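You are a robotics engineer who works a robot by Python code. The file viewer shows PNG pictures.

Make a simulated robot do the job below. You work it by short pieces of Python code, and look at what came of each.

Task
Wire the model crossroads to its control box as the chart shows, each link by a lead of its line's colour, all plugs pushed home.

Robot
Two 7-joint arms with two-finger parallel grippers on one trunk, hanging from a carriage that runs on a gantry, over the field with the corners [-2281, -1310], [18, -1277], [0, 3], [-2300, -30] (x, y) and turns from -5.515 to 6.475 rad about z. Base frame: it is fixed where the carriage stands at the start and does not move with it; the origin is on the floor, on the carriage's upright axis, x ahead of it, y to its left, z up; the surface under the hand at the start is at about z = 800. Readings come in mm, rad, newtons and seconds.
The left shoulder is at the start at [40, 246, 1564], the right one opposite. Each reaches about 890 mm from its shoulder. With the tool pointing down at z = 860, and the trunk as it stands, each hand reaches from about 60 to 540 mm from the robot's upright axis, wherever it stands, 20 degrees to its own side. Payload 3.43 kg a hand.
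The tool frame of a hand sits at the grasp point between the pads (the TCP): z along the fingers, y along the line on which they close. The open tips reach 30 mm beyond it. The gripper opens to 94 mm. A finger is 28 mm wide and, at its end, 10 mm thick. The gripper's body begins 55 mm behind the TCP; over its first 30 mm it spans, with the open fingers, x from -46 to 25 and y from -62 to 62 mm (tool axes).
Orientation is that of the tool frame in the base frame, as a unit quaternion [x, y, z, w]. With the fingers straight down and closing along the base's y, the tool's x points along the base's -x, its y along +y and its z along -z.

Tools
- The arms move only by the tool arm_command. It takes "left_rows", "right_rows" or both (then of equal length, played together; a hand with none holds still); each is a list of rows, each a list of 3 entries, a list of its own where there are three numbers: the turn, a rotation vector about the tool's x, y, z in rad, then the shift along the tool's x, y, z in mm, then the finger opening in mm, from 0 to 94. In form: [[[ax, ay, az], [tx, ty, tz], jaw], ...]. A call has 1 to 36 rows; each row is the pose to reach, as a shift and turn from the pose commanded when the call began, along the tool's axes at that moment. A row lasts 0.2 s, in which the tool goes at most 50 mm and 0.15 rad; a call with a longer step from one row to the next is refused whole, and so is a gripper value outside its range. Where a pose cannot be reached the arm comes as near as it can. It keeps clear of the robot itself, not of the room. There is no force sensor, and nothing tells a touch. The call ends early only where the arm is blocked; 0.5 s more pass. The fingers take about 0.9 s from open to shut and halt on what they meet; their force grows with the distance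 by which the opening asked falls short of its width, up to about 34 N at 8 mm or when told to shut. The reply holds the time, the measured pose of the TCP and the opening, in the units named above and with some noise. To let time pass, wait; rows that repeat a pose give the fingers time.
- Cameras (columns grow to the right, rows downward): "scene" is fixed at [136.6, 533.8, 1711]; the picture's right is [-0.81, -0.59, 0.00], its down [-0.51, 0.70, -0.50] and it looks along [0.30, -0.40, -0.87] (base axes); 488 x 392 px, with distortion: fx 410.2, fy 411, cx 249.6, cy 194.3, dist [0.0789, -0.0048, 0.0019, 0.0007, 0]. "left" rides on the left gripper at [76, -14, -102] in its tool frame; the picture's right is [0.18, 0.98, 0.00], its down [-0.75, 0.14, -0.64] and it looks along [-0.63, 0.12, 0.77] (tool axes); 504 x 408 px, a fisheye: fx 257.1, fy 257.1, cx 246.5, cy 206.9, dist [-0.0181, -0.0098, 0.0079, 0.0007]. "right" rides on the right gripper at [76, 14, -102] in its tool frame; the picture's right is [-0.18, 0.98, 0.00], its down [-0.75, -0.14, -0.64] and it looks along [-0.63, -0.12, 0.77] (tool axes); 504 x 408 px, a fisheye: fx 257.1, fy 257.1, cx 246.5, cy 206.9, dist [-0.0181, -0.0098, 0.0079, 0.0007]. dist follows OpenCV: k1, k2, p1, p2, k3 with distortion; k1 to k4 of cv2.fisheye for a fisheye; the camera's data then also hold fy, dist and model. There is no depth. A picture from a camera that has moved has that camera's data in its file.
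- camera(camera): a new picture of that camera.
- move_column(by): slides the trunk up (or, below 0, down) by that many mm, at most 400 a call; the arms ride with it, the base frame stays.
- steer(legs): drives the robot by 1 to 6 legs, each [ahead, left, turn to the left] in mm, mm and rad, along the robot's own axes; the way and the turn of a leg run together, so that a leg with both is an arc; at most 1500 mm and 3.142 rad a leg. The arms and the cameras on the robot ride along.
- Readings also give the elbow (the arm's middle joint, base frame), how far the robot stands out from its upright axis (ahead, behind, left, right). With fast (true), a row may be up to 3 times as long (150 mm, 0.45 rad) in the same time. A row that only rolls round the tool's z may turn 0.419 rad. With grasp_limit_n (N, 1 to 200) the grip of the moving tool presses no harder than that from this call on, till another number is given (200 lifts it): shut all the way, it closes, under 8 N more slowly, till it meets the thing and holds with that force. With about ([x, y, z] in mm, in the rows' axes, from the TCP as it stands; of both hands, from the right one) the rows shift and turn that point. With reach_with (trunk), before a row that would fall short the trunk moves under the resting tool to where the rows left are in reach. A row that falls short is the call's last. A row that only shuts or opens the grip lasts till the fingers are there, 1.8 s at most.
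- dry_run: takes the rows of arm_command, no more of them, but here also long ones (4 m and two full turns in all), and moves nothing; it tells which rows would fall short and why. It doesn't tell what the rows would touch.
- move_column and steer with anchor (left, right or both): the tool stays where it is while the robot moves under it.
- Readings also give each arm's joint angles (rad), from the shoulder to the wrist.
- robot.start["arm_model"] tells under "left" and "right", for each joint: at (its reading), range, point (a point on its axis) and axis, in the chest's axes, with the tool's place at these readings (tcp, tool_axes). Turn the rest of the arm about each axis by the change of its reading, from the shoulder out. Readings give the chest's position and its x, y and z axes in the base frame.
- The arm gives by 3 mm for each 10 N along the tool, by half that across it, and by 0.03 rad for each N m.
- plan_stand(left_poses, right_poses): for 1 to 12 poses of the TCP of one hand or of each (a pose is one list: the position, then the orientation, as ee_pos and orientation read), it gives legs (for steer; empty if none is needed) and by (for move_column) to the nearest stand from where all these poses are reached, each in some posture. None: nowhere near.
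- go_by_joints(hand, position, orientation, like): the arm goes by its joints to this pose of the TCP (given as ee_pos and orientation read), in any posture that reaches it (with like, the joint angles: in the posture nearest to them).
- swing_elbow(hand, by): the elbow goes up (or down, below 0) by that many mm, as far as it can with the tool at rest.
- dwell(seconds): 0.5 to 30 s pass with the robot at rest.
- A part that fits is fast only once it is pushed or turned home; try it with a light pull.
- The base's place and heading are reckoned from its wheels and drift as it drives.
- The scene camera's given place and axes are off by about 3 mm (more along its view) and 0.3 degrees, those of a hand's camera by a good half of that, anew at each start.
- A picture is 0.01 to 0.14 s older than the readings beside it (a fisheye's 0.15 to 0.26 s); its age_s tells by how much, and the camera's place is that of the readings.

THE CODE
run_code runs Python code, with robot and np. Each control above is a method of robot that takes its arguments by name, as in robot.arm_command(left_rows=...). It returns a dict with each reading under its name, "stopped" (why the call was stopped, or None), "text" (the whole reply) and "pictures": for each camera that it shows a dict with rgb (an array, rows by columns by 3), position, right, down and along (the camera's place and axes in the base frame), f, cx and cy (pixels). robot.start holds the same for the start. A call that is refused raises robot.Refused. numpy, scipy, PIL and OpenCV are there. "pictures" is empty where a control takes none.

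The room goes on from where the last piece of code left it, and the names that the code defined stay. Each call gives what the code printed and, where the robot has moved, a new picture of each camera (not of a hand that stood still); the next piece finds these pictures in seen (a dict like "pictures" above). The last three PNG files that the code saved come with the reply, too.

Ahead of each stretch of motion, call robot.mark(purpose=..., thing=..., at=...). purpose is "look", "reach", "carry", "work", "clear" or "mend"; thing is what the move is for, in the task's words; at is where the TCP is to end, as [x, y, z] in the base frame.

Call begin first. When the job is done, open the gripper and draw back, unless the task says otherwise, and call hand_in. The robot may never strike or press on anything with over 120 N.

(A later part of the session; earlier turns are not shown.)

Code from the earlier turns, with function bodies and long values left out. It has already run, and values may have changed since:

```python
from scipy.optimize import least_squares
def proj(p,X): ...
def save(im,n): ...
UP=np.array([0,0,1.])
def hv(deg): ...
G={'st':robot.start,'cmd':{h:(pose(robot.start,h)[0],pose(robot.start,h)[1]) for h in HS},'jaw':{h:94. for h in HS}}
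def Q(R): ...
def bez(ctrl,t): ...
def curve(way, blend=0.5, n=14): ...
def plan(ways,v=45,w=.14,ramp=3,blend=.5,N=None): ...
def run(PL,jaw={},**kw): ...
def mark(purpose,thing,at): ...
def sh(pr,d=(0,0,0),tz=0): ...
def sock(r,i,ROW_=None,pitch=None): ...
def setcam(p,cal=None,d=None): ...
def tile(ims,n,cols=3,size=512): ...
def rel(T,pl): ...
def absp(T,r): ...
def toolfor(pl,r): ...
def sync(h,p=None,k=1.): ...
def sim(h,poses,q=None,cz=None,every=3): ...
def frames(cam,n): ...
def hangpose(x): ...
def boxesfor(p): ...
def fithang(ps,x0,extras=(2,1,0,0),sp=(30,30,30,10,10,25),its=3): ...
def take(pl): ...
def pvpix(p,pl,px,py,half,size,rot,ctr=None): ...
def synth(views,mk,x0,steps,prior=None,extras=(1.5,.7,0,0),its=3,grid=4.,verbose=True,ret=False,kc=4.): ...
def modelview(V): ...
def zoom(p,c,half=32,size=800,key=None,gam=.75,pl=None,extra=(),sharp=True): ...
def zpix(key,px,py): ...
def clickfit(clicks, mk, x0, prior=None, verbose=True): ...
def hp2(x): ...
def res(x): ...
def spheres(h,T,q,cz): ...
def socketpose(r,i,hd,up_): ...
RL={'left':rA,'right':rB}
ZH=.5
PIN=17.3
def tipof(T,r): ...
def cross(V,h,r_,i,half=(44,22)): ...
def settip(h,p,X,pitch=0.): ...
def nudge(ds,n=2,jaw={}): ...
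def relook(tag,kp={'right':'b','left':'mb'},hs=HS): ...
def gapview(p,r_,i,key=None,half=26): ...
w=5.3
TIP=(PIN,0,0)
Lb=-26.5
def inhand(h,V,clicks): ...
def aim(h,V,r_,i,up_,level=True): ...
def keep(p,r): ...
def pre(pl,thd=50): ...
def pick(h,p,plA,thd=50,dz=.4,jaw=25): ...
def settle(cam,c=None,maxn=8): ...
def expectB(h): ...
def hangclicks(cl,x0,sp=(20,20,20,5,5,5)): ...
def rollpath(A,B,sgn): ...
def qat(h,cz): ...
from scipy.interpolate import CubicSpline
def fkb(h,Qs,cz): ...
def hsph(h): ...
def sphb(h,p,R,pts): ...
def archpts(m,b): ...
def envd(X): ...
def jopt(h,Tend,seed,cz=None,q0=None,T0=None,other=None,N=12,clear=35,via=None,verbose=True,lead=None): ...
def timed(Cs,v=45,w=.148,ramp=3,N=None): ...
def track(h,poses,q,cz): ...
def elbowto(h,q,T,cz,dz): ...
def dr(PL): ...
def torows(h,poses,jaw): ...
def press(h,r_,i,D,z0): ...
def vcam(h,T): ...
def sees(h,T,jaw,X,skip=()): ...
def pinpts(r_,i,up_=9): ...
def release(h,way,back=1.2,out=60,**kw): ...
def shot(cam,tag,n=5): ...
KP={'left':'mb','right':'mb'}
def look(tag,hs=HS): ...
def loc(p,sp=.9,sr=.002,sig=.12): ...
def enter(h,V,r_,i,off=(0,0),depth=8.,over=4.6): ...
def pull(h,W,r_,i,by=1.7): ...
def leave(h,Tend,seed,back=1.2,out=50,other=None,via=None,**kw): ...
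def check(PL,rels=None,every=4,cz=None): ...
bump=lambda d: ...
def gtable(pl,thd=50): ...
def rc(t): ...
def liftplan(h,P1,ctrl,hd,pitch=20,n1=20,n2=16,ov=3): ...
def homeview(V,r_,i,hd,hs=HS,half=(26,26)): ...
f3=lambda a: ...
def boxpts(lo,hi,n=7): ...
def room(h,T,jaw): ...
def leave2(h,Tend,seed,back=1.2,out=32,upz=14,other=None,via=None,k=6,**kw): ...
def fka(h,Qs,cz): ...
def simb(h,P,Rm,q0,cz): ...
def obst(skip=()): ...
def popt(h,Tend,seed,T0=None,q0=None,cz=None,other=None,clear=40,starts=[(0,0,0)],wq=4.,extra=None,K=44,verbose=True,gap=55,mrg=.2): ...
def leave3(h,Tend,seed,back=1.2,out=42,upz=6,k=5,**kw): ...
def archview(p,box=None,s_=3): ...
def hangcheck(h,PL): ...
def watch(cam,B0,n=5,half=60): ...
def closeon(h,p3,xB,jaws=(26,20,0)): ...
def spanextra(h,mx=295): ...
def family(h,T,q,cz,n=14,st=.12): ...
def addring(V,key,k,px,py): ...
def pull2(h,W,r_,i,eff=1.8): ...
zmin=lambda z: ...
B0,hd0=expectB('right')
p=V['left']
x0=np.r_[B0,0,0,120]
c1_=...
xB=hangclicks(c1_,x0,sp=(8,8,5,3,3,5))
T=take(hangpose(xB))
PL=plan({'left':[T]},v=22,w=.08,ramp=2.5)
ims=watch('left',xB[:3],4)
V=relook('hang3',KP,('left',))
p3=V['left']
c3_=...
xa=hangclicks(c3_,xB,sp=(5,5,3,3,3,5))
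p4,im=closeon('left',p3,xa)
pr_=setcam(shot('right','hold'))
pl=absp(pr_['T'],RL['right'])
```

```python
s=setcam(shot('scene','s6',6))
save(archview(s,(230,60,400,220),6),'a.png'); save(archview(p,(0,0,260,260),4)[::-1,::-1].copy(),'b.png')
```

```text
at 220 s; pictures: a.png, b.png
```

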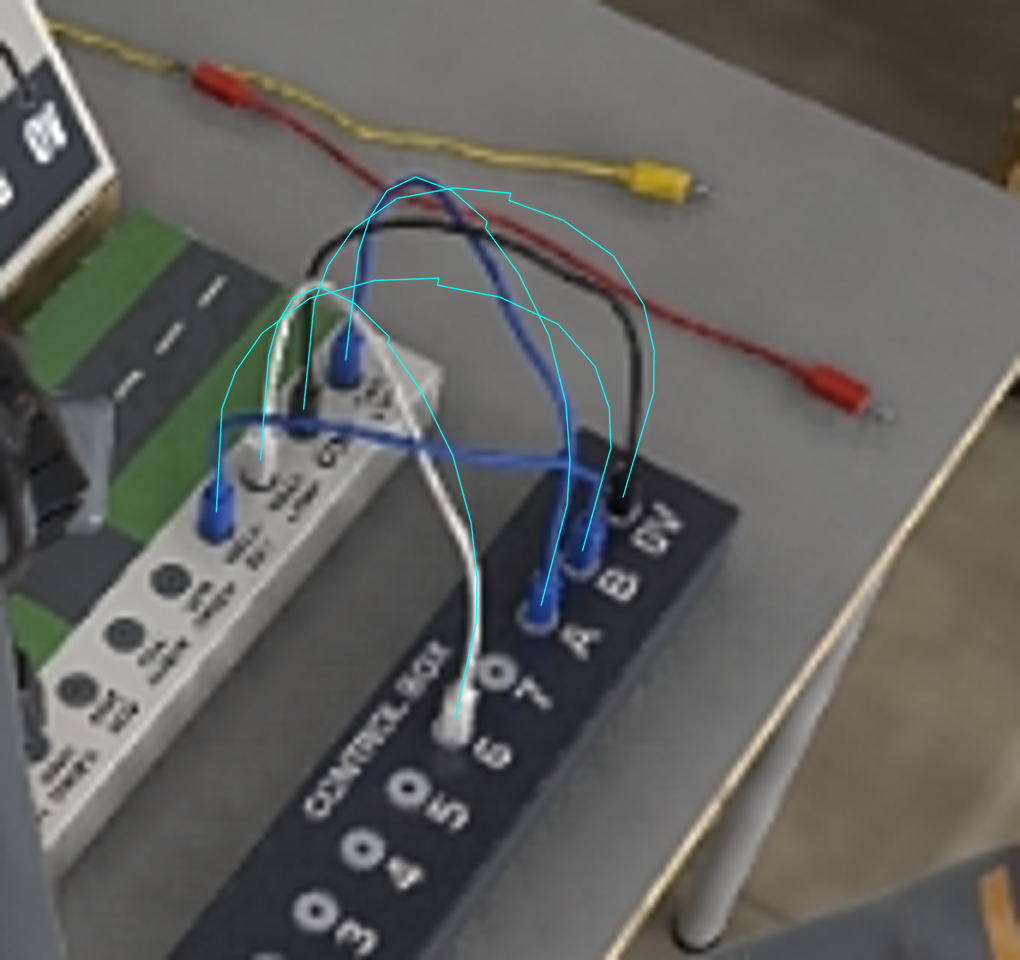

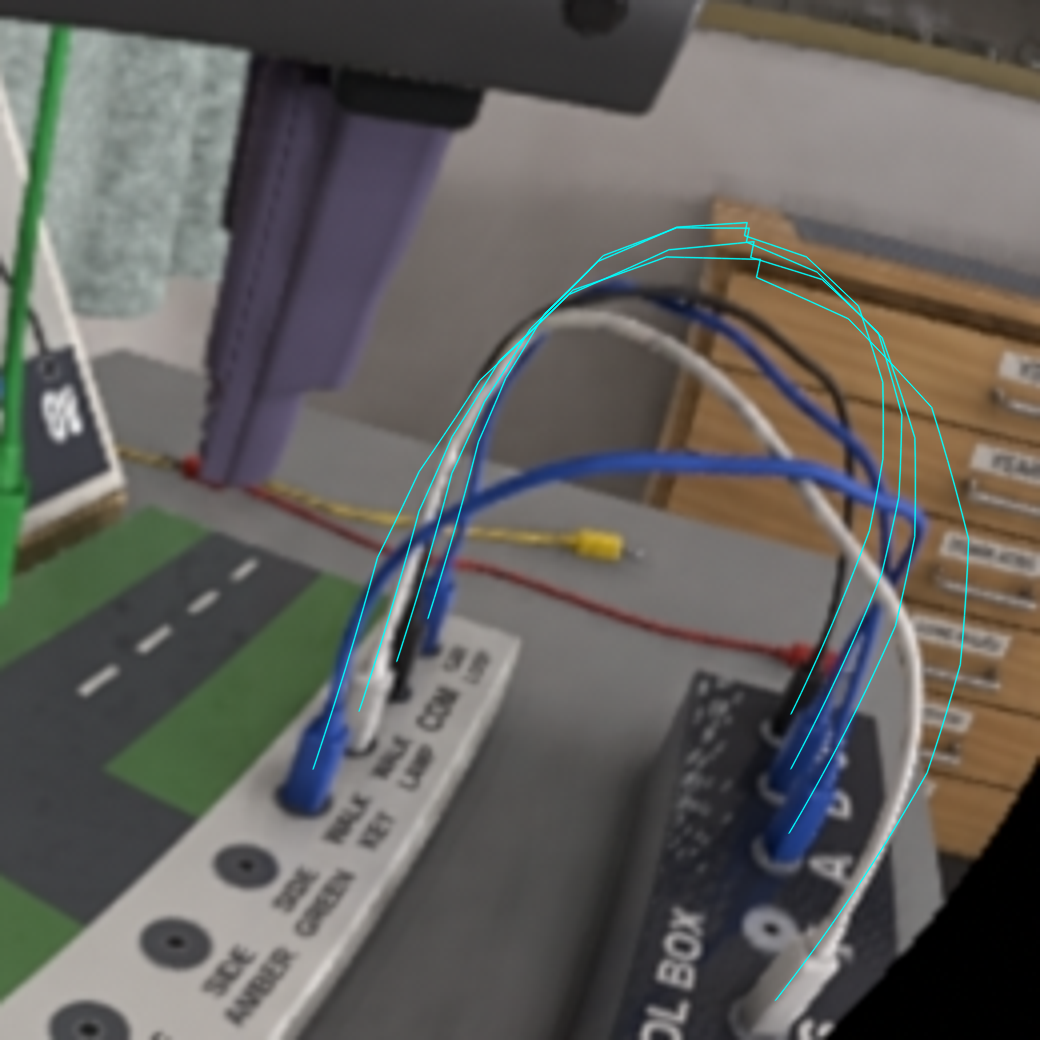

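```python
ARCH={}; _archpts=archpts
def archpts(m,b):
    if (m,b) not in ARCH: return _archpts(m,b)
    C=ARCH[(m,b)]; n=len(C); i=np.linspace(0,n/2-1,11).astype(int); return np.array([x for k in i for x in (C[k],C[n-1-k])])
def unz(pts,box,s_,rot=False):
    P=np.array(pts,float)
    if rot: P=np.array([(box[2]-box[0])*s_-1,(box[3]-box[1])*s_-1])-P
    return (P+.5)/s_-.5+box[:2]
def fitarch(l,views,L=325):
    A=_archpts(*l); A=np.r_[A[0::2],A[1::2][::-1]]; a,b=sock('m',l[0])+UP*36,sock('b',l[1])+UP*36; A=np.r_[[a],A[2:-2],[b]]
    d=np.r_[0,np.cumsum(np.linalg.norm(np.diff(A,axis=0),axis=1))]; t=np.linspace(0,1,10); X0=np.stack([np.interp(t*d[-1],d,A[:,k]) for k in range(3)],1)[1:-1]
    if l in ARCH: C=ARCH[l][3:-3]; X0=C[np.round(t*(len(C)-1)).astype(int)][1:-1]
    def cv_(x): return CubicSpline(t,np.r_[[a],x.reshape(-1,3),[b]],bc_type=((1,UP*L),(1,-UP*L)))(np.linspace(0,1,90))
    def res(x):
        C=cv_(x); r=[]
        for p,uv in views:
            U_=proj(p,C); a_,b_=U_[:-1],U_[1:]; e=b_-a_; tt=np.clip(((uv[:,None]-a_)*e).sum(2)/(e*e).sum(1),0,1); r.append(np.linalg.norm(uv[:,None]-a_-tt[...,None]*e,axis=2).min(1))
        st=np.linalg.norm(np.diff(C,axis=0),axis=1); r+=[(st-st.mean())*1.5,np.diff(C,2,axis=0).ravel()*.8,[(st.sum()-L)/15]]
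        return np.concatenate(r)
    f=least_squares(res,X0.ravel(),max_nfev=80); C=cv_(f.x); n=sum(len(v[1]) for v in views)
    print('rms px %.2f len %.0f'%(np.sqrt((f.fun[:n]**2).mean()),np.linalg.norm(np.diff(C,axis=0),axis=1).sum())); print(C[::8].round().astype(int).tolist())
    ARCH[l]=np.r_[[a-UP*24,a-UP*16,a-UP*8],C,[b-UP*8,b-UP*16,b-UP*24]]
bs,bl=(230,60,400,220),(0,0,260,260)
fitarch((6,8),[(s,unz([(217,480),(220,440),(235,420),(280,420),(340,432),(420,448),(500,460),(570,467),(597,478),(597,500)],bs,6)),
 (p,unz([(330,700),(345,640),(390,560),(450,515),(540,478),(640,462),(740,464),(820,472),(880,495),(918,525),(905,560),(868,625)],bl,4,True))])
fitarch((7,5),[(s,unz([(268,420),(272,360),(290,305),(318,285),(350,310),(390,380),(425,455),(465,530),(477,590),(472,660)],bs,6)),
 (p,unz([(385,640),(420,540),(470,420),(520,345),(575,317),(650,340),(730,392),(800,480),(870,570),(910,650),(912,760),(870,870)],bl,4,True))])
save(archview(s,bs,6),'a.png'); save(archview(p,bl,4)[::-1,::-1].copy(),'b.png')
```

```text
rms px 1.48 len 397
[[501, -34, 835], [501, -30, 869], [486, -31, 903], [463, -18, 922], [444, 4, 941], [422, 5, 963], [400, -13, 953], [414, -40, 934], [398, -58, 928], [361, -71, 917], [355, -93, 885], [355, -107, 849]]
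rms px 0.44 len 323
[[502, -70, 835], [500, -69, 864], [497, -71, 893], [492, -73, 922], [478, -68, 945], [455, -54, 953], [429, -42, 948], [406, -30, 936], [382, -21, 922], [362, -11, 904], [353, -2, 877], [353, 0, 849]]
at 220 s; pictures: a.png, b.png
```

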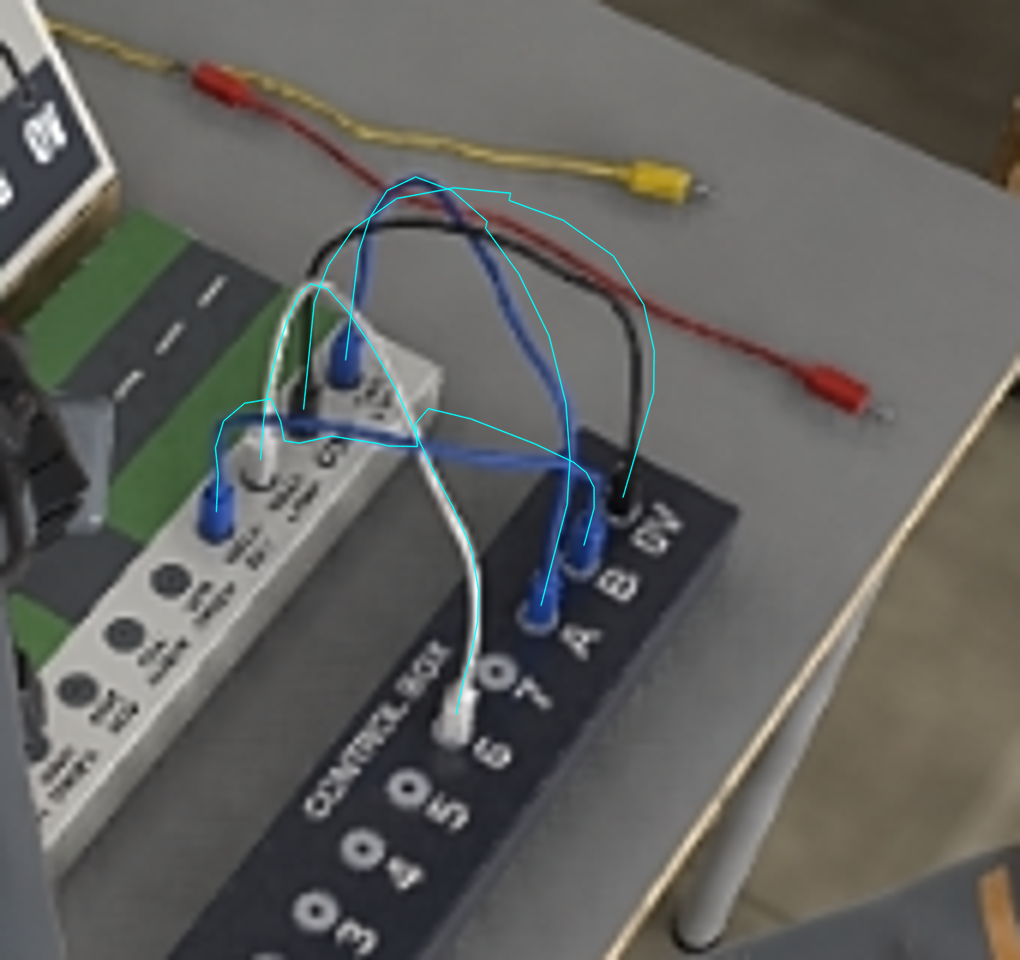

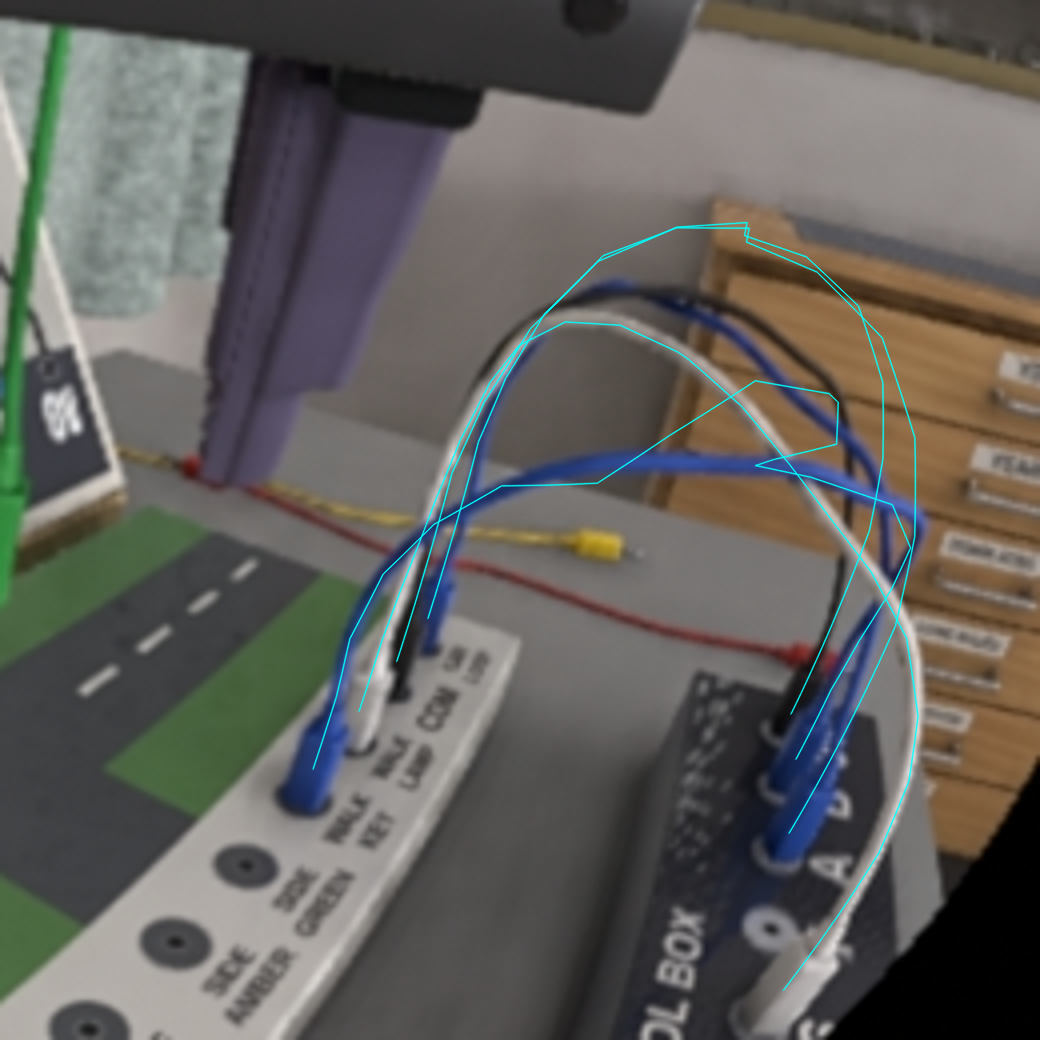

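```python
def pdist(uv,U_):
    a_,b_=U_[:-1],U_[1:]; e=b_-a_; tt=np.clip(((uv[:,None]-a_)*e).sum(2)/((e*e).sum(1)+1e-9),0,1); return np.linalg.norm(uv[:,None]-a_-tt[...,None]*e,axis=2).min(1)
def fitarch(l,views,L=322):
    A=_archpts(*l); A=np.r_[A[0::2],A[1::2][::-1]]; a,b=sock('m',l[0])+UP*36,sock('b',l[1])+UP*36; A=np.r_[[a],A[2:-2],[b]]
    d=np.r_[0,np.cumsum(np.linalg.norm(np.diff(A,axis=0),axis=1))]; t=np.linspace(0,1,9); X0=np.stack([np.interp(t*d[-1],d,A[:,k]) for k in range(3)],1)[1:-1]
    def cv_(x): return CubicSpline(t,np.r_[[a],x.reshape(-1,3),[b]],bc_type=((1,UP*L),(1,-UP*L)))(np.linspace(0,1,90))
    def res(x,sm):
        C=cv_(x); r=[]
        for p,uv in views: U_=proj(p,C); r+=[pdist(uv,U_),pdist(U_[::4],np.r_[U_[:1],uv,U_[-1:]])*.5]
        st=np.linalg.norm(np.diff(C,axis=0),axis=1); r+=[(st-st.mean())*2,np.diff(C,2,axis=0).ravel()*sm,[(st.sum()-L)/4]]
        return np.concatenate(r)
    best=None
    for dy in (-40,0,40,70):
        x=(X0+np.sin(np.pi*t[1:-1,None])*np.array([0,dy,-abs(dy)*.6])).ravel()
        for sm in (8,2): f=least_squares(res,x,args=(sm,),max_nfev=40); x=f.x
        if best is None or f.cost<best.cost: best=f
    C=cv_(best.x); print('cost %.1f len %.0f'%(best.cost,np.linalg.norm(np.diff(C,axis=0),axis=1).sum())); print(C[::8].round().astype(int).tolist())
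    ARCH[l]=np.r_[[a-UP*24,a-UP*16,a-UP*8],C,[b-UP*8,b-UP*16,b-UP*24]]
fitarch((6,8),[(s,unz([(217,480),(220,440),(235,420),(280,420),(340,432),(420,448),(500,460),(570,467),(597,478),(597,500)],bs,6)),
 (p,unz([(330,700),(345,640),(390,560),(450,515),(540,478),(640,462),(740,464),(820,472),(880,495),(918,525),(905,560),(868,625)],bl,4,True))])
fitarch((9,7),[(s,unz([(357,310),(368,250),(380,205),(415,180),(450,195),(490,255),(520,330),(560,390),(572,450),(560,530)],bs,6)),
 (p,unz([(450,560),(475,470),(500,400),(545,330),(610,285),(680,303),(740,340),(800,400),(865,460),(888,530),(870,630),(845,720)],bl,4,True))])
fitarch((8,9),[(s,unz([(303,360),(306,295),(330,250),(400,222),(480,232),(550,262),(615,300),(637,350),(635,430)],bs,6)),
 (p,unz([(425,570),(450,460),(480,380),(540,320),(620,293),(700,294),(770,330),(830,380),(848,450),(843,560),(825,640)],bl,4,True))])
save(archview(s,bs,6),'a.png'); save(archview(p,bl,4)[::-1,::-1].copy(),'b.png')
```

```text
cost 9.7 len 322
[[501, -34, 835], [501, -30, 864], [494, -22, 890], [478, -15, 913], [455, -13, 930], [427, -16, 938], [400, -26, 938], [377, -42, 932], [362, -63, 920], [355, -84, 901], [354, -100, 876], [355, -107, 849]]
cost 10.5 len 322
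[[503, -142, 835], [502, -144, 864], [500, -147, 893], [493, -146, 921], [475, -141, 943], [451, -130, 951], [426, -116, 946], [402, -102, 937], [377, -92, 926], [362, -85, 904], [357, -77, 876], [354, -72, 849]]
cost 8.0 len 320
[[502, -106, 835], [502, -103, 863], [502, -99, 892], [498, -99, 920], [481, -105, 943], [456, -114, 954], [429, -123, 953], [404, -133, 945], [382, -143, 929], [368, -147, 905], [360, -145, 877], [355, -144, 849]]
at 220 s; pictures: a.png, b.png
```

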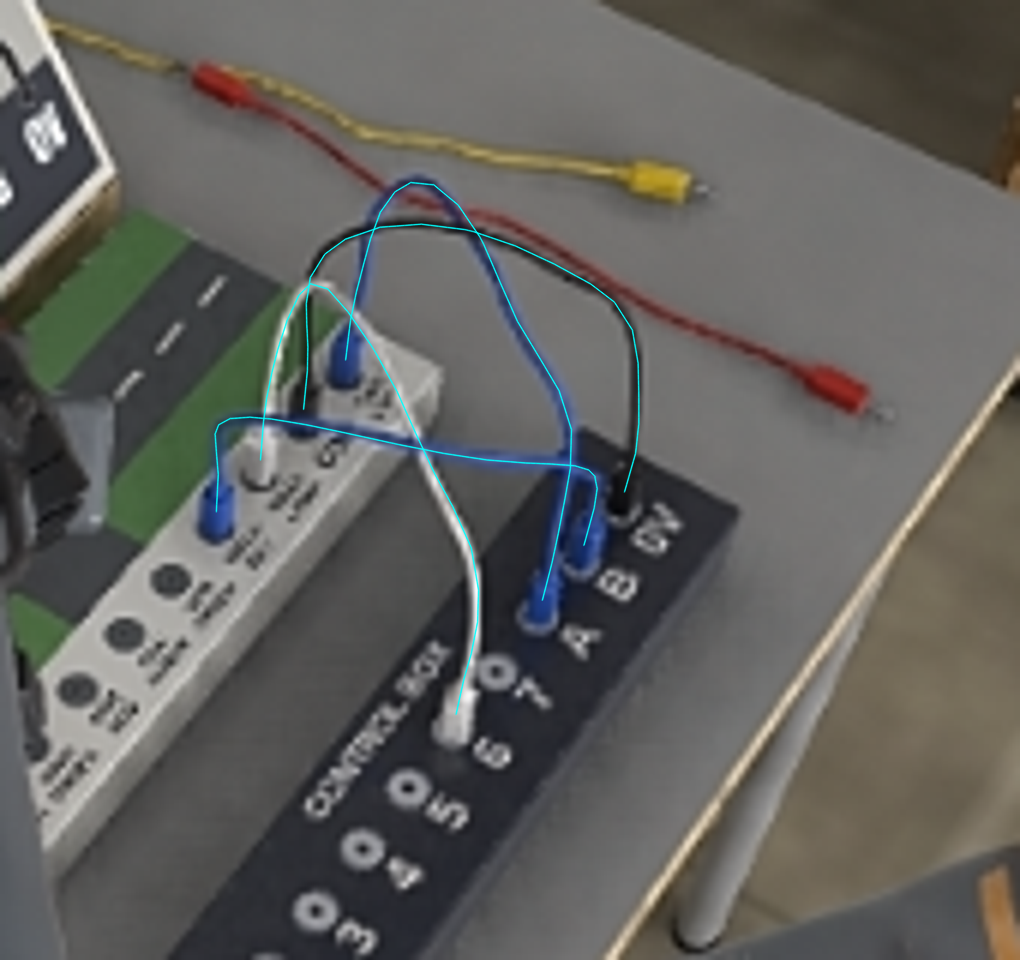

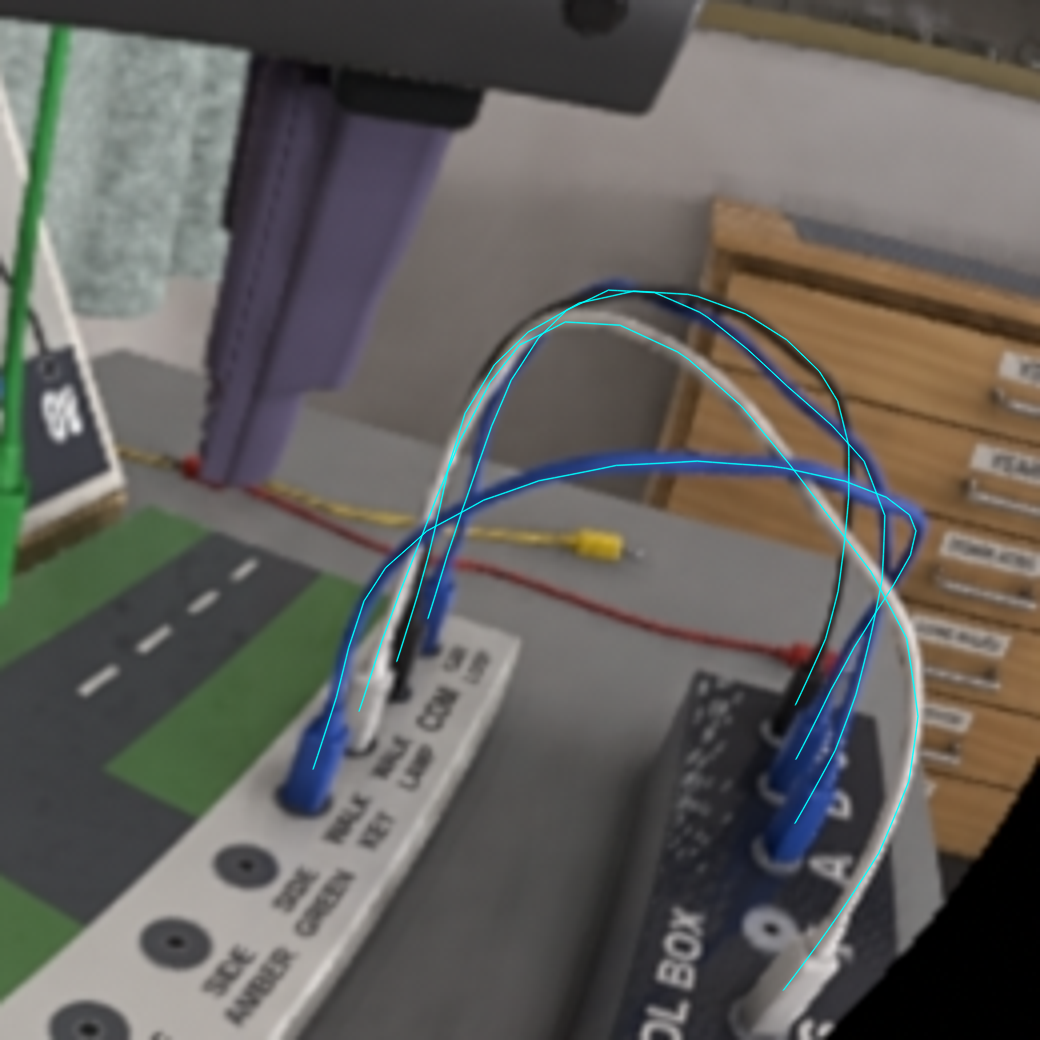

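```python
cz=G['st']['chest position'][2]
hl=toolfor(socketpose('m',5,93,PIN+9),RL['left'])
for hdd in (186,192,198): print(hdd,'right sees left pin',sees('right',toolfor(socketpose('b',3,hdd,PIN+9),RL['right']),11,pinpts('m',5)))
hr=toolfor(socketpose('b',3,194,PIN+9),RL['right']); cl_=G['cmd']['left']
family('right',hr,[.6,.4,-1.8,1.9,.9,-1.2,.7],cz,n=8)
```

```text
186 right sees left pin in view True hidden [1 1 1 1] nearest lead 35 uv [189. 176.]
192 right sees left pin in view True hidden [0 0 0 0] nearest lead 28 uv [176. 176.]
198 right sees left pin in view True hidden [0 0 0 0] nearest lead 21 uv [162. 176.]
[-0.35 -0.13 -0.86  1.72  0.82 -0.65 -0.37] margin 0.27 [ -55. -178. 1062.]
[-0.25 -0.04 -0.98  1.71  0.9  -0.72 -0.26] margin 0.36 [ -27. -206. 1050.]
[-0.14  0.04 -1.11  1.7   0.96 -0.8  -0.14] margin 0.44 [   5. -230. 1044.]
[-0.03  0.1  -1.24  1.69  1.01 -0.88 -0.02] margin 0.46 [  40. -250. 1041.]
[ 0.08  0.15 -1.37  1.68  1.04 -0.96  0.11] margin 0.43 [  75. -266. 1044.]
[ 0.2   0.18 -1.51  1.68  1.05 -1.04  0.24] margin 0.41 [ 110. -278. 1050.]
[ 0.32  0.21 -1.63  1.68  1.04 -1.12  0.39] margin 0.43 [ 143. -286. 1060.]
[ 0.42  0.22 -1.75  1.69  1.   -1.18  0.54] margin 0.47 [ 174. -291. 1072.]
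[ 0.52  0.23 -1.84  1.7   0.92 -1.24  0.71] margin 0.54 [ 200. -294. 1085.]
[ 0.6   0.23 -1.91  1.72  0.82 -1.28  0.89] margin 0.64 [ 222. -296. 1099.]
[ 0.67  0.24 -1.96  1.73  0.69 -1.31  1.07] margin 0.60 [ 240. -297. 1111.]
[ 0.73  0.24 -1.99  1.75  0.54 -1.33  1.24] margin 0.57 [ 254. -298. 1122.]
[ 0.78  0.23 -2.01  1.76  0.39 -1.35  1.42] margin 0.56 [ 266. -297. 1132.]
[ 0.82  0.23 -2.02  1.77  0.23 -1.36  1.59] margin 0.55 [ 276. -295. 1142.]
[ 0.85  0.22 -2.02  1.77  0.06 -1.36  1.76] margin 0.55 [ 285. -292. 1150.]
[ 0.88  0.2  -2.02  1.77 -0.1  -1.36  1.93] margin 0.55 [ 292. -286. 1157.]
[ 0.91  0.18 -2.02  1.76 -0.27 -1.35  2.1 ] margin 0.54 [ 300. -279. 1164.]
at 220 s; pictures: none, as the robot has not moved
```

```python
Cl=curve([cl_,sh(bez([cl_,hl],.8),(0,12,32)),hl])
Cr=popt('right',hr,[.42,.22,-1.75,1.69,1.,-1.18,.54],other=Cl,starts=[(-120,-60,60),(-60,-100,100)],clear=40,extra=spanextra('right'),wq=1.5,mrg=.22,gap=65)
PL=timed({'right':Cr,'left':Cl}); check(PL,RL,every=3); print(dr(PL))
```

```text
start (-120, -60, 60) cost 8.8 rows 25 short 0 other 65 margin 0.27 mid [ 399.   23. 1098.] q [ 0.45  0.22 -1.77  1.69  0.98 -1.2   0.58]
start (-60, -100, 100) cost 8.8 rows 25 short 0 other 65 margin 0.25 mid [ 402.   11. 1086.] q [ 0.39  0.22 -1.71  1.69  1.01 -1.16  0.5 ]
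0  | [ 587.   73. 1251.] [ 1.1  0.4 -1.2  1.9 -0.5 -1.  -1.6] | [544.  66. 923.] [ 0.8  0.6 -1.3  1.5 -0.6 -0.3  1. ] span 307
3  | [ 550.   64. 1225.] [ 1.   0.4 -1.2  2.  -0.3 -1.2 -1.4] | [539.  62. 921.] [ 0.8  0.6 -1.3  1.5 -0.7 -0.3  1. ] span 282
6  | [ 507.   52. 1192.] [ 1.   0.4 -1.3  2.1 -0.  -1.3 -1.2] | [533.  58. 918.] [ 0.9  0.6 -1.3  1.5 -0.7 -0.2  0.9] span 256
9  | [ 463.   39. 1156.] [ 0.9  0.4 -1.5  2.2  0.2 -1.5 -1. ] | [527.  54. 915.] [ 0.9  0.6 -1.3  1.5 -0.7 -0.2  0.9] span 235
12  | [ 419.   27. 1118.] [ 0.9  0.4 -1.6  2.2  0.3 -1.6 -0.7] | [521.  49. 911.] [ 0.9  0.6 -1.3  1.4 -0.7 -0.1  0.8] span 219
15  | [ 379.   22. 1075.] [ 0.8  0.4 -1.6  2.2  0.4 -1.6 -0.4] | [515.  44. 906.] [ 0.9  0.6 -1.4  1.4 -0.7 -0.1  0.8] span 208
18  | [ 351.   27. 1024.] [ 0.8  0.4 -1.7  2.2  0.6 -1.6 -0.1] | [510.  39. 899.] [ 0.9  0.5 -1.4  1.4 -0.8 -0.   0.7] span 193
21  | [338.  41. 966.] [ 0.7  0.4 -1.8  2.   0.8 -1.4  0.2] | [505.  32. 887.] [ 0.9  0.5 -1.4  1.3 -0.8  0.   0.7] span 174
24  | [331.  58. 905.] [ 0.5  0.3 -1.8  1.8  0.9 -1.3  0.4] | [502.  24. 871.] [ 0.9  0.5 -1.4  1.2 -0.7  0.1  0.6] span 164
27  | [327.  66. 870.] [ 0.4  0.2 -1.8  1.7  1.  -1.2  0.6] | [500.  19. 861.] [ 0.9  0.4 -1.4  1.2 -0.7  0.1  0.6] span 165
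right err 0 margin 0.27 clear [263 263 266 253 239 226 214 204 196 189 179 164 145 127 111  94  79  66  58  52  45  42  42  43  40  21   9   6]
left err 0 margin 0.71 clear [57 58 59 61 63 63 60 57 55 52 50 47 45 42 40 37 34 32 29 27 25 23 22 20 17 11  8  7]
rows 28 gap 64
every row is in reach
at 220 s; pictures: scene
```

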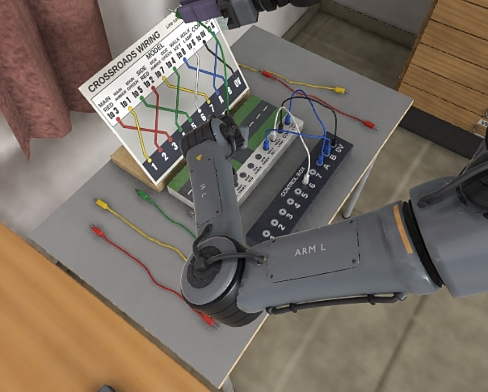

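```python
mark('carry','green lead to SIDE GREEN and socket 4',hr[0])
run(PL)
V=relook('hover',KP)
tile(cross(V,'left','m',5)+cross(V,'right','b',3,half=(44,28))[:1],'a.png',2,800)
```

```text
t=225.7 stopped=None cz=1380
 left p=[501.8  17.3 861.5] dp=[ 1.95 -1.88  0.26] dr=[-0.23 -0.1   0.05] w=10.8 q=[ 0.9   0.43 -1.44  1.2  -0.74  0.08  0.59] el=[ 292.  358. 1183.]
 right p=[326.9  65.9 869.1] dp=[ 0.08 -0.16 -1.23] dr=[ 0.    0.01 -0.08] w=10.9 q=[ 0.48  0.23 -1.8   1.7   0.96 -1.22  0.63] el=[ 190. -292. 1076.]
  loc left [501.18  18.53 860.88] d [-0.41  0.95 -0.42] [-0.09 -0.01 -0.13] rms 0.09 m4 m5 b4 b6 
  loc right [325.9   64.6  869.22] d [-1.18 -0.46  0.67] [-0.3  -0.07  0.24] rms 0.10 m5 b0 b1 b2 b3 b4 b6 
left tip-hole [ 1.57 -0.92  8.23] axis [ 0. -0. -1.]
right tip-hole [-1.07 -1.5   7.31] axis [-0. -0. -1.]
at 226 s; pictures: scene, right, left, a.png
```

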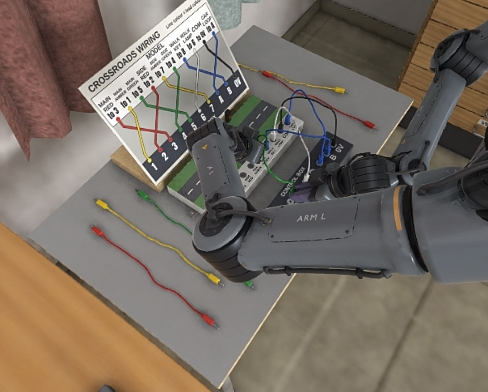

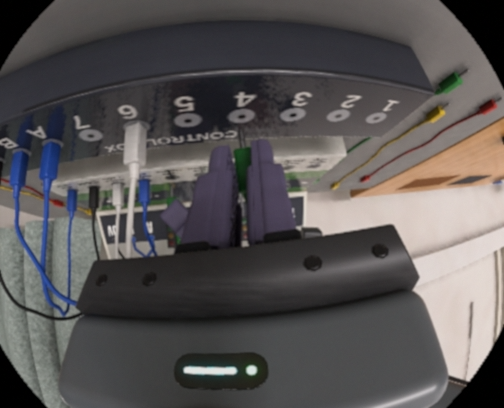

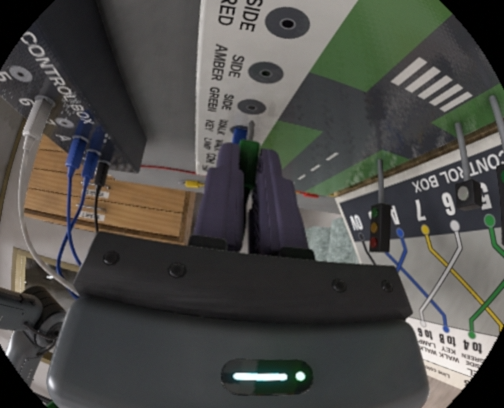

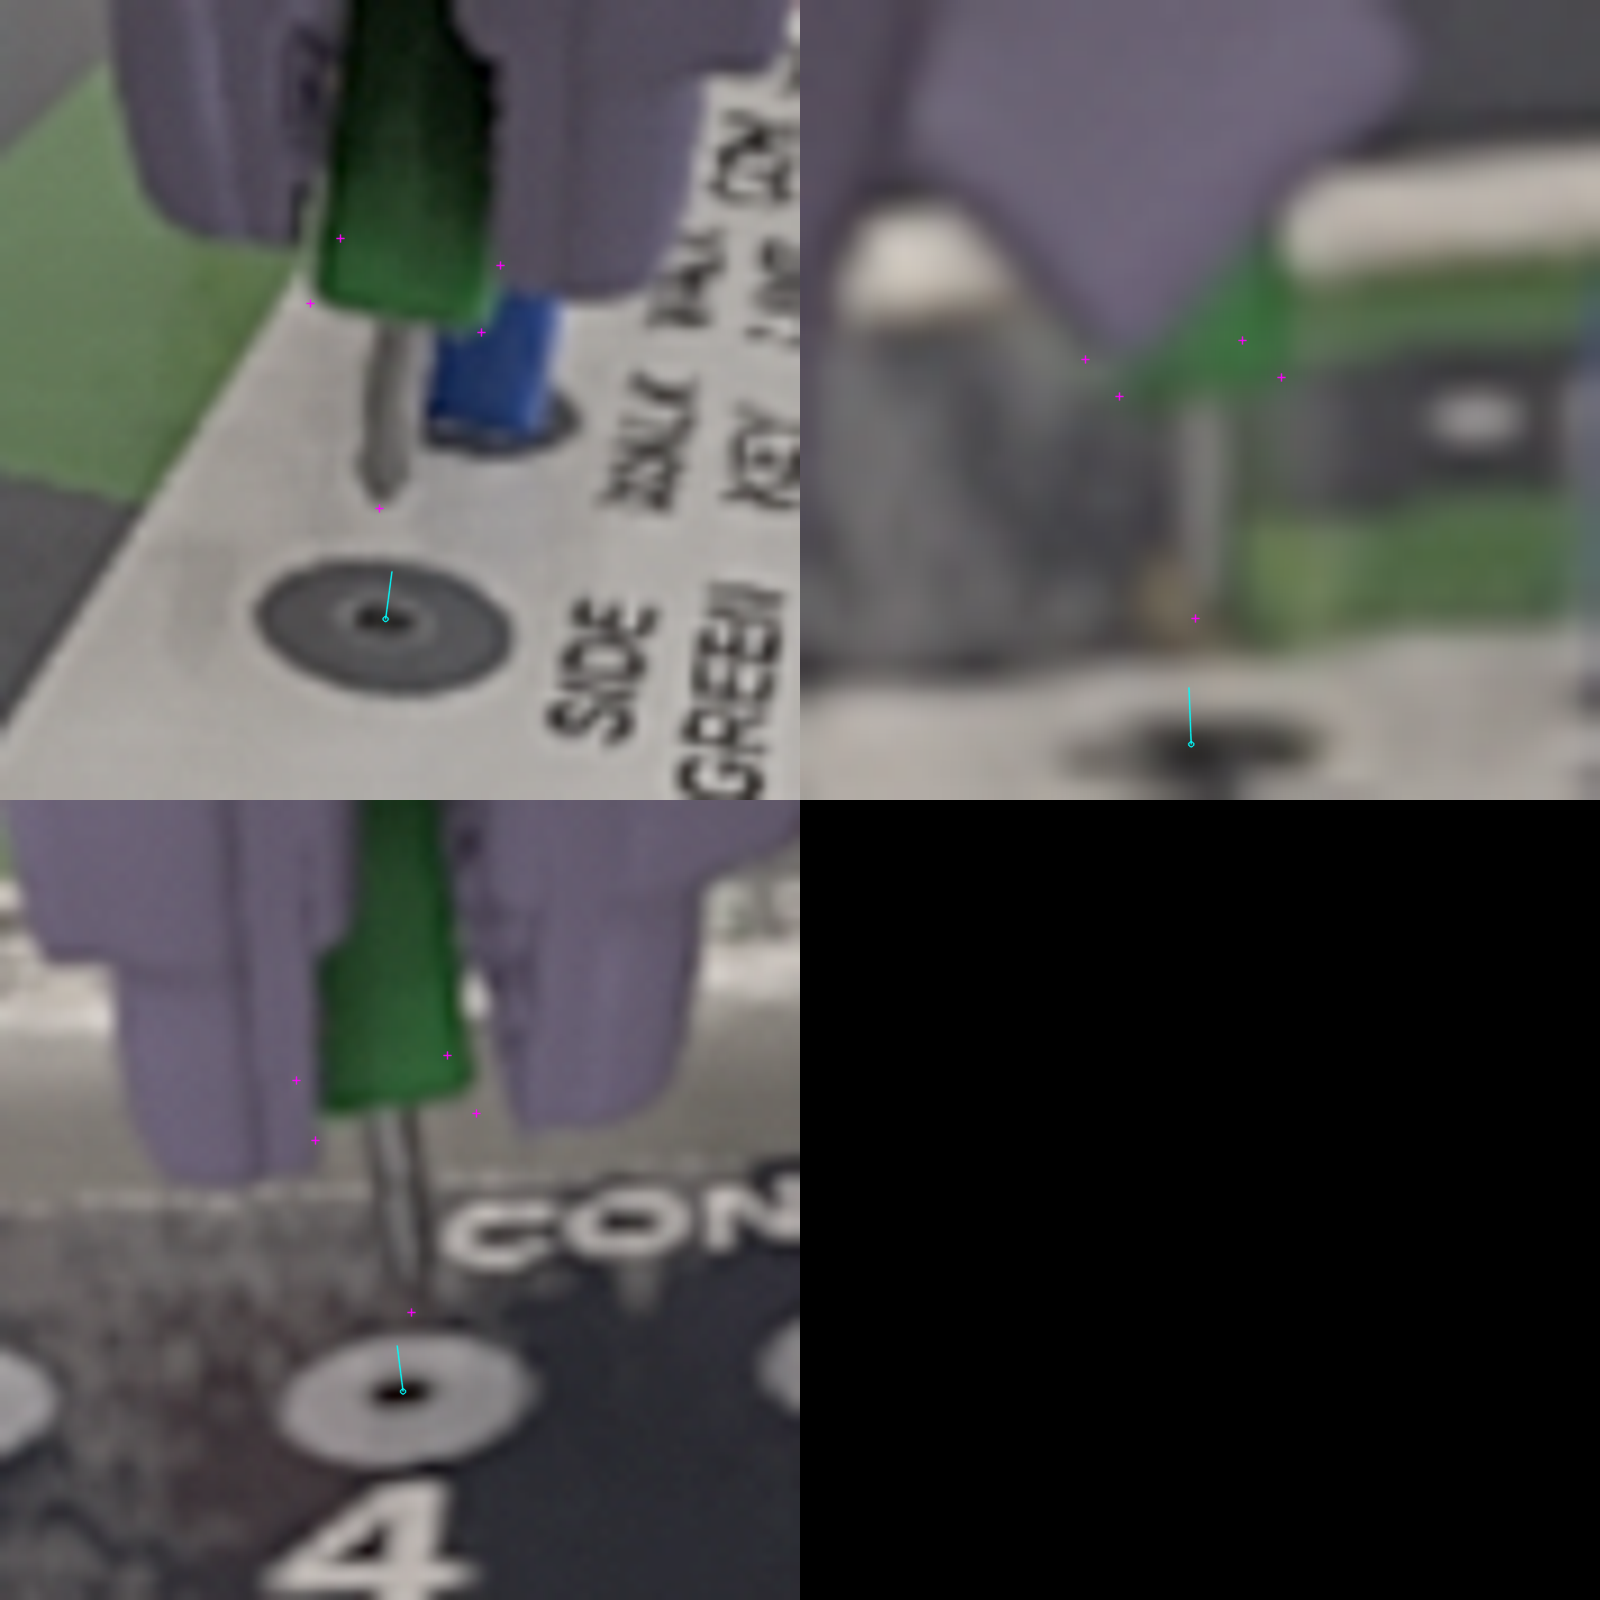

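```python
inhand('left',V,[('left',380,506,TIP),('left',314,302,(0,-w,w)),('left',484,331,(0,w,w)),('right',1208,622,TIP),('right',1130,404,(0,w,w)),('right',1291,385,(0,w,-w)),('right',1201,480,(6.5,0,0))])
Tn=aim('left',V,'m',5,3,level=False)
mark('work','green plug into SIDE GREEN',Tn[0]-UP*20)
run(plan({'left':[Tn]},v=6,ramp=1.5))
V=relook('near',KP)
tile(cross(V,'left','m',5),'a.png',2,800)
```

```text
clicks [-0.37 -0.12  0.86  0.12  0.2  -0.32] sd [0.17 0.22 0.3  1.59 1.11 0.73] 
  res [-0.  -0.2 -0.3 -0.1  0.4 -0.1 -0.  -0.1 -0.2  0.2  0.   0.2  0.   0.7]
left front [ 9.87 -0.12 39.29] tip [20.94 -0.02 52.58] angle 39.8
left move [-1.61  1.81 -4.81] [0. 0. 0.]
t=226.4 stopped=None cz=1380
 left p=[499.4  18.7 855. ] dp=[ 1.15 -2.29 -1.42] dr=[-0.23 -0.14  0.41] w=10.8 q=[ 0.89  0.43 -1.45  1.2  -0.73  0.08  0.58] el=[ 290.  360. 1180.]
 right p=[326.5  65.8 869.1] dp=[-0.32 -0.26 -1.23] dr=[-0.04  0.22  0.29] w=10.9 q=[ 0.48  0.23 -1.8   1.7   0.96 -1.22  0.63] el=[ 187. -296. 1080.]
  loc left [498.76  19.05 855.38] d [0.61 0.42 1.13] [-0.05 -0.02 -0.13] rms 0.12 m3 m4 m5 b4 b6 
  loc right [326.26  64.73 868.86] d [-0.49 -1.   -0.26] [ 0.11  0.01 -0.04] rms 0.11 b0 b1 b2 b3 b4 b6 
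left tip-hole [-0.87 -1.21  2.28] axis [ 0.01 -0.01 -1.  ]
at 226 s; pictures: scene, left, a.png
```

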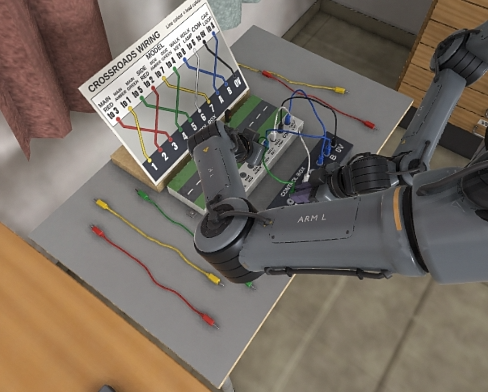

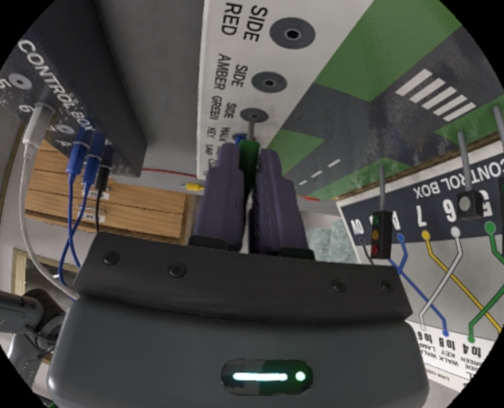

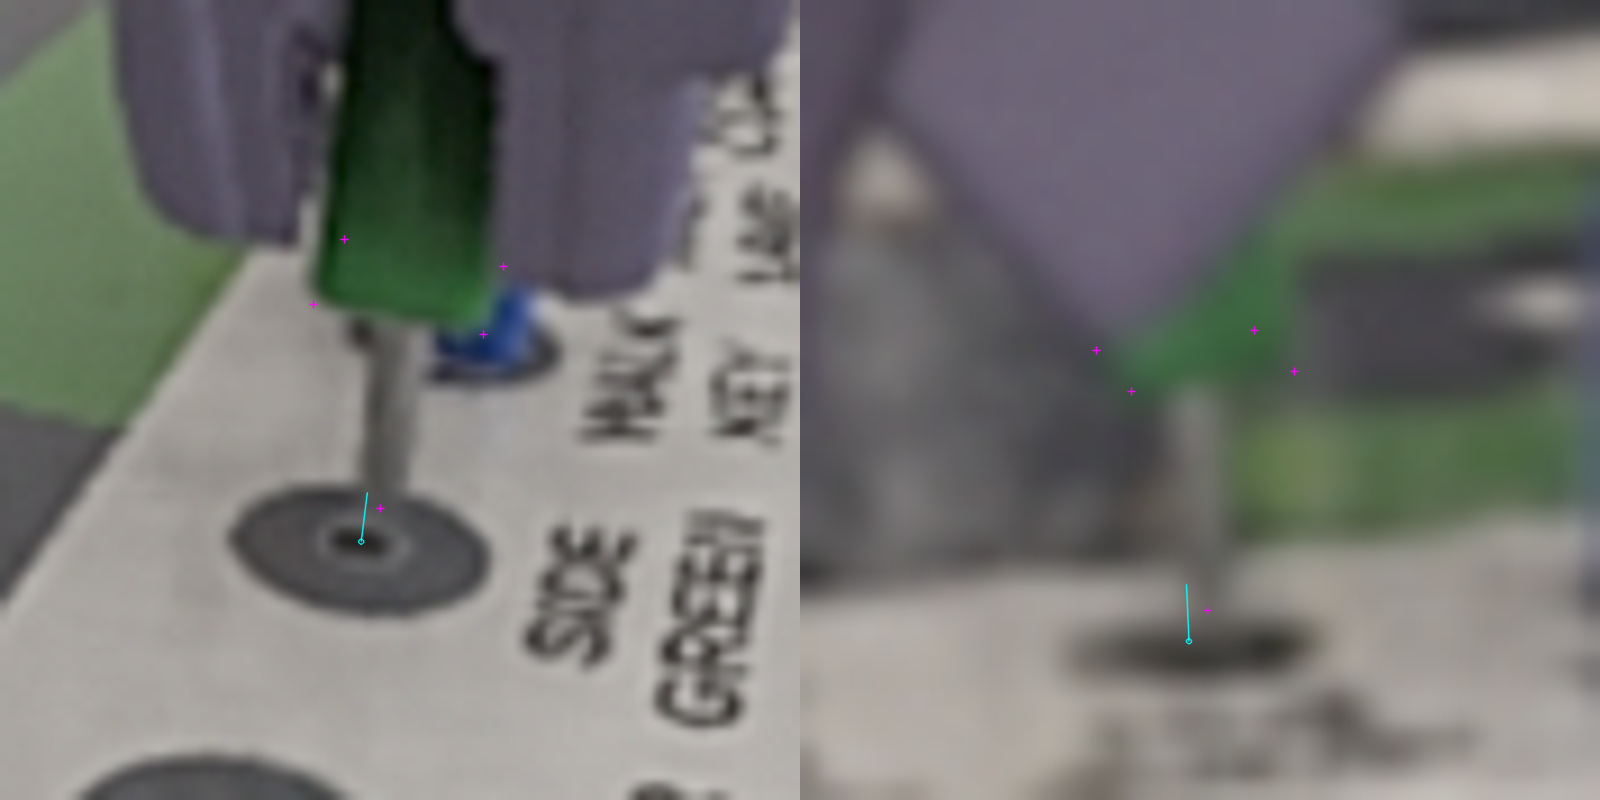

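```python
W=enter('left',V,'m',5,off=(.05,.25),over=6.)
if W:
    tile(homeview(W,'m',5,93,half=(34,22)),'b.png',2,600)
    if tipof(W['left']['T'],RL['left'])[2]-sock('m',5)[2]-ZH<-16: U=pull2('left',W,'m',5)
```

```text
t=227.7 stopped=None cz=1380
 left p=[499.8  19.4 847.2] dp=[ 0.74 -2.56  1.06] dr=[-0.38  0.1   0.15] w=10.8 q=[ 0.88  0.41 -1.45  1.15 -0.72  0.1   0.56] el=[ 292.  357. 1180.]
 right p=[326.3  64.8 869.8] dp=[-0.52 -1.26 -0.53] dr=[-0.1   0.22  0.14] w=10.9 q=[ 0.48  0.23 -1.8   1.7   0.96 -1.22  0.63] el=[ 187. -294. 1077.]
lag after entering 2.7
t=228.9 stopped=None cz=1380
 left p=[500.6  19.4 835.2] dp=[ 1.54 -2.56  4.26] dr=[-0.75  0.19 -0.06] w=10.8 q=[ 0.87  0.39 -1.46  1.11 -0.71  0.13  0.54] el=[ 293.  348. 1173.]
 right p=[326.4  65.  869.8] dp=[-0.42 -1.06 -0.53] dr=[-0.04  0.22  0.29] w=10.9 q=[ 0.48  0.23 -1.8   1.7   0.96 -1.22  0.63] el=[ 187. -294. 1077.]
  loc left [499.97  19.88 835.46] d [-0.03 -0.    0.21] [-0.01  0.    0.01] rms 0.01 m3 m4 
  loc right [326.11  64.82 868.7 ] d [-0.54 -0.58 -0.73] [ 0.1   0.02 -0.02] rms 0.10 b0 b1 b2 b3 b4 b6 
pressed: tip [  0.13  -0.9  -17.46] give 5.9
t=229.9 stopped=None cz=1380
 left p=[500.5  19.1 835.3] dp=[ 1.44 -2.86 -1.7 ] dr=[-0.23 -0.05  0.21] w=10.8 q=[ 0.87  0.4  -1.46  1.12 -0.71  0.11  0.55] el=[ 293.  348. 1173.]
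 right p=[326.3  64.5 869.9] dp=[-0.52 -1.56 -0.43] dr=[-0.21  0.2   0.1 ] w=10.9 q=[ 0.48  0.23 -1.8   1.7   0.96 -1.22  0.63] el=[ 190. -292. 1081.]
  loc left [499.88  20.06 835.75] d [-0.2   0.2  -0.02] [-0.01  0.    0.02] rms 0.02 m3 m4 
  loc right [326.09  64.58 868.77] d [-0.4  -0.31 -0.73] [ 0.12  0.01 -0.02] rms 0.09 b0 b1 b2 b3 b4 b6 
rose by [-0.09  0.17  0.29] reading 0.1 lag -1.7
at 230 s; pictures: scene, left, b.png, a.png
```

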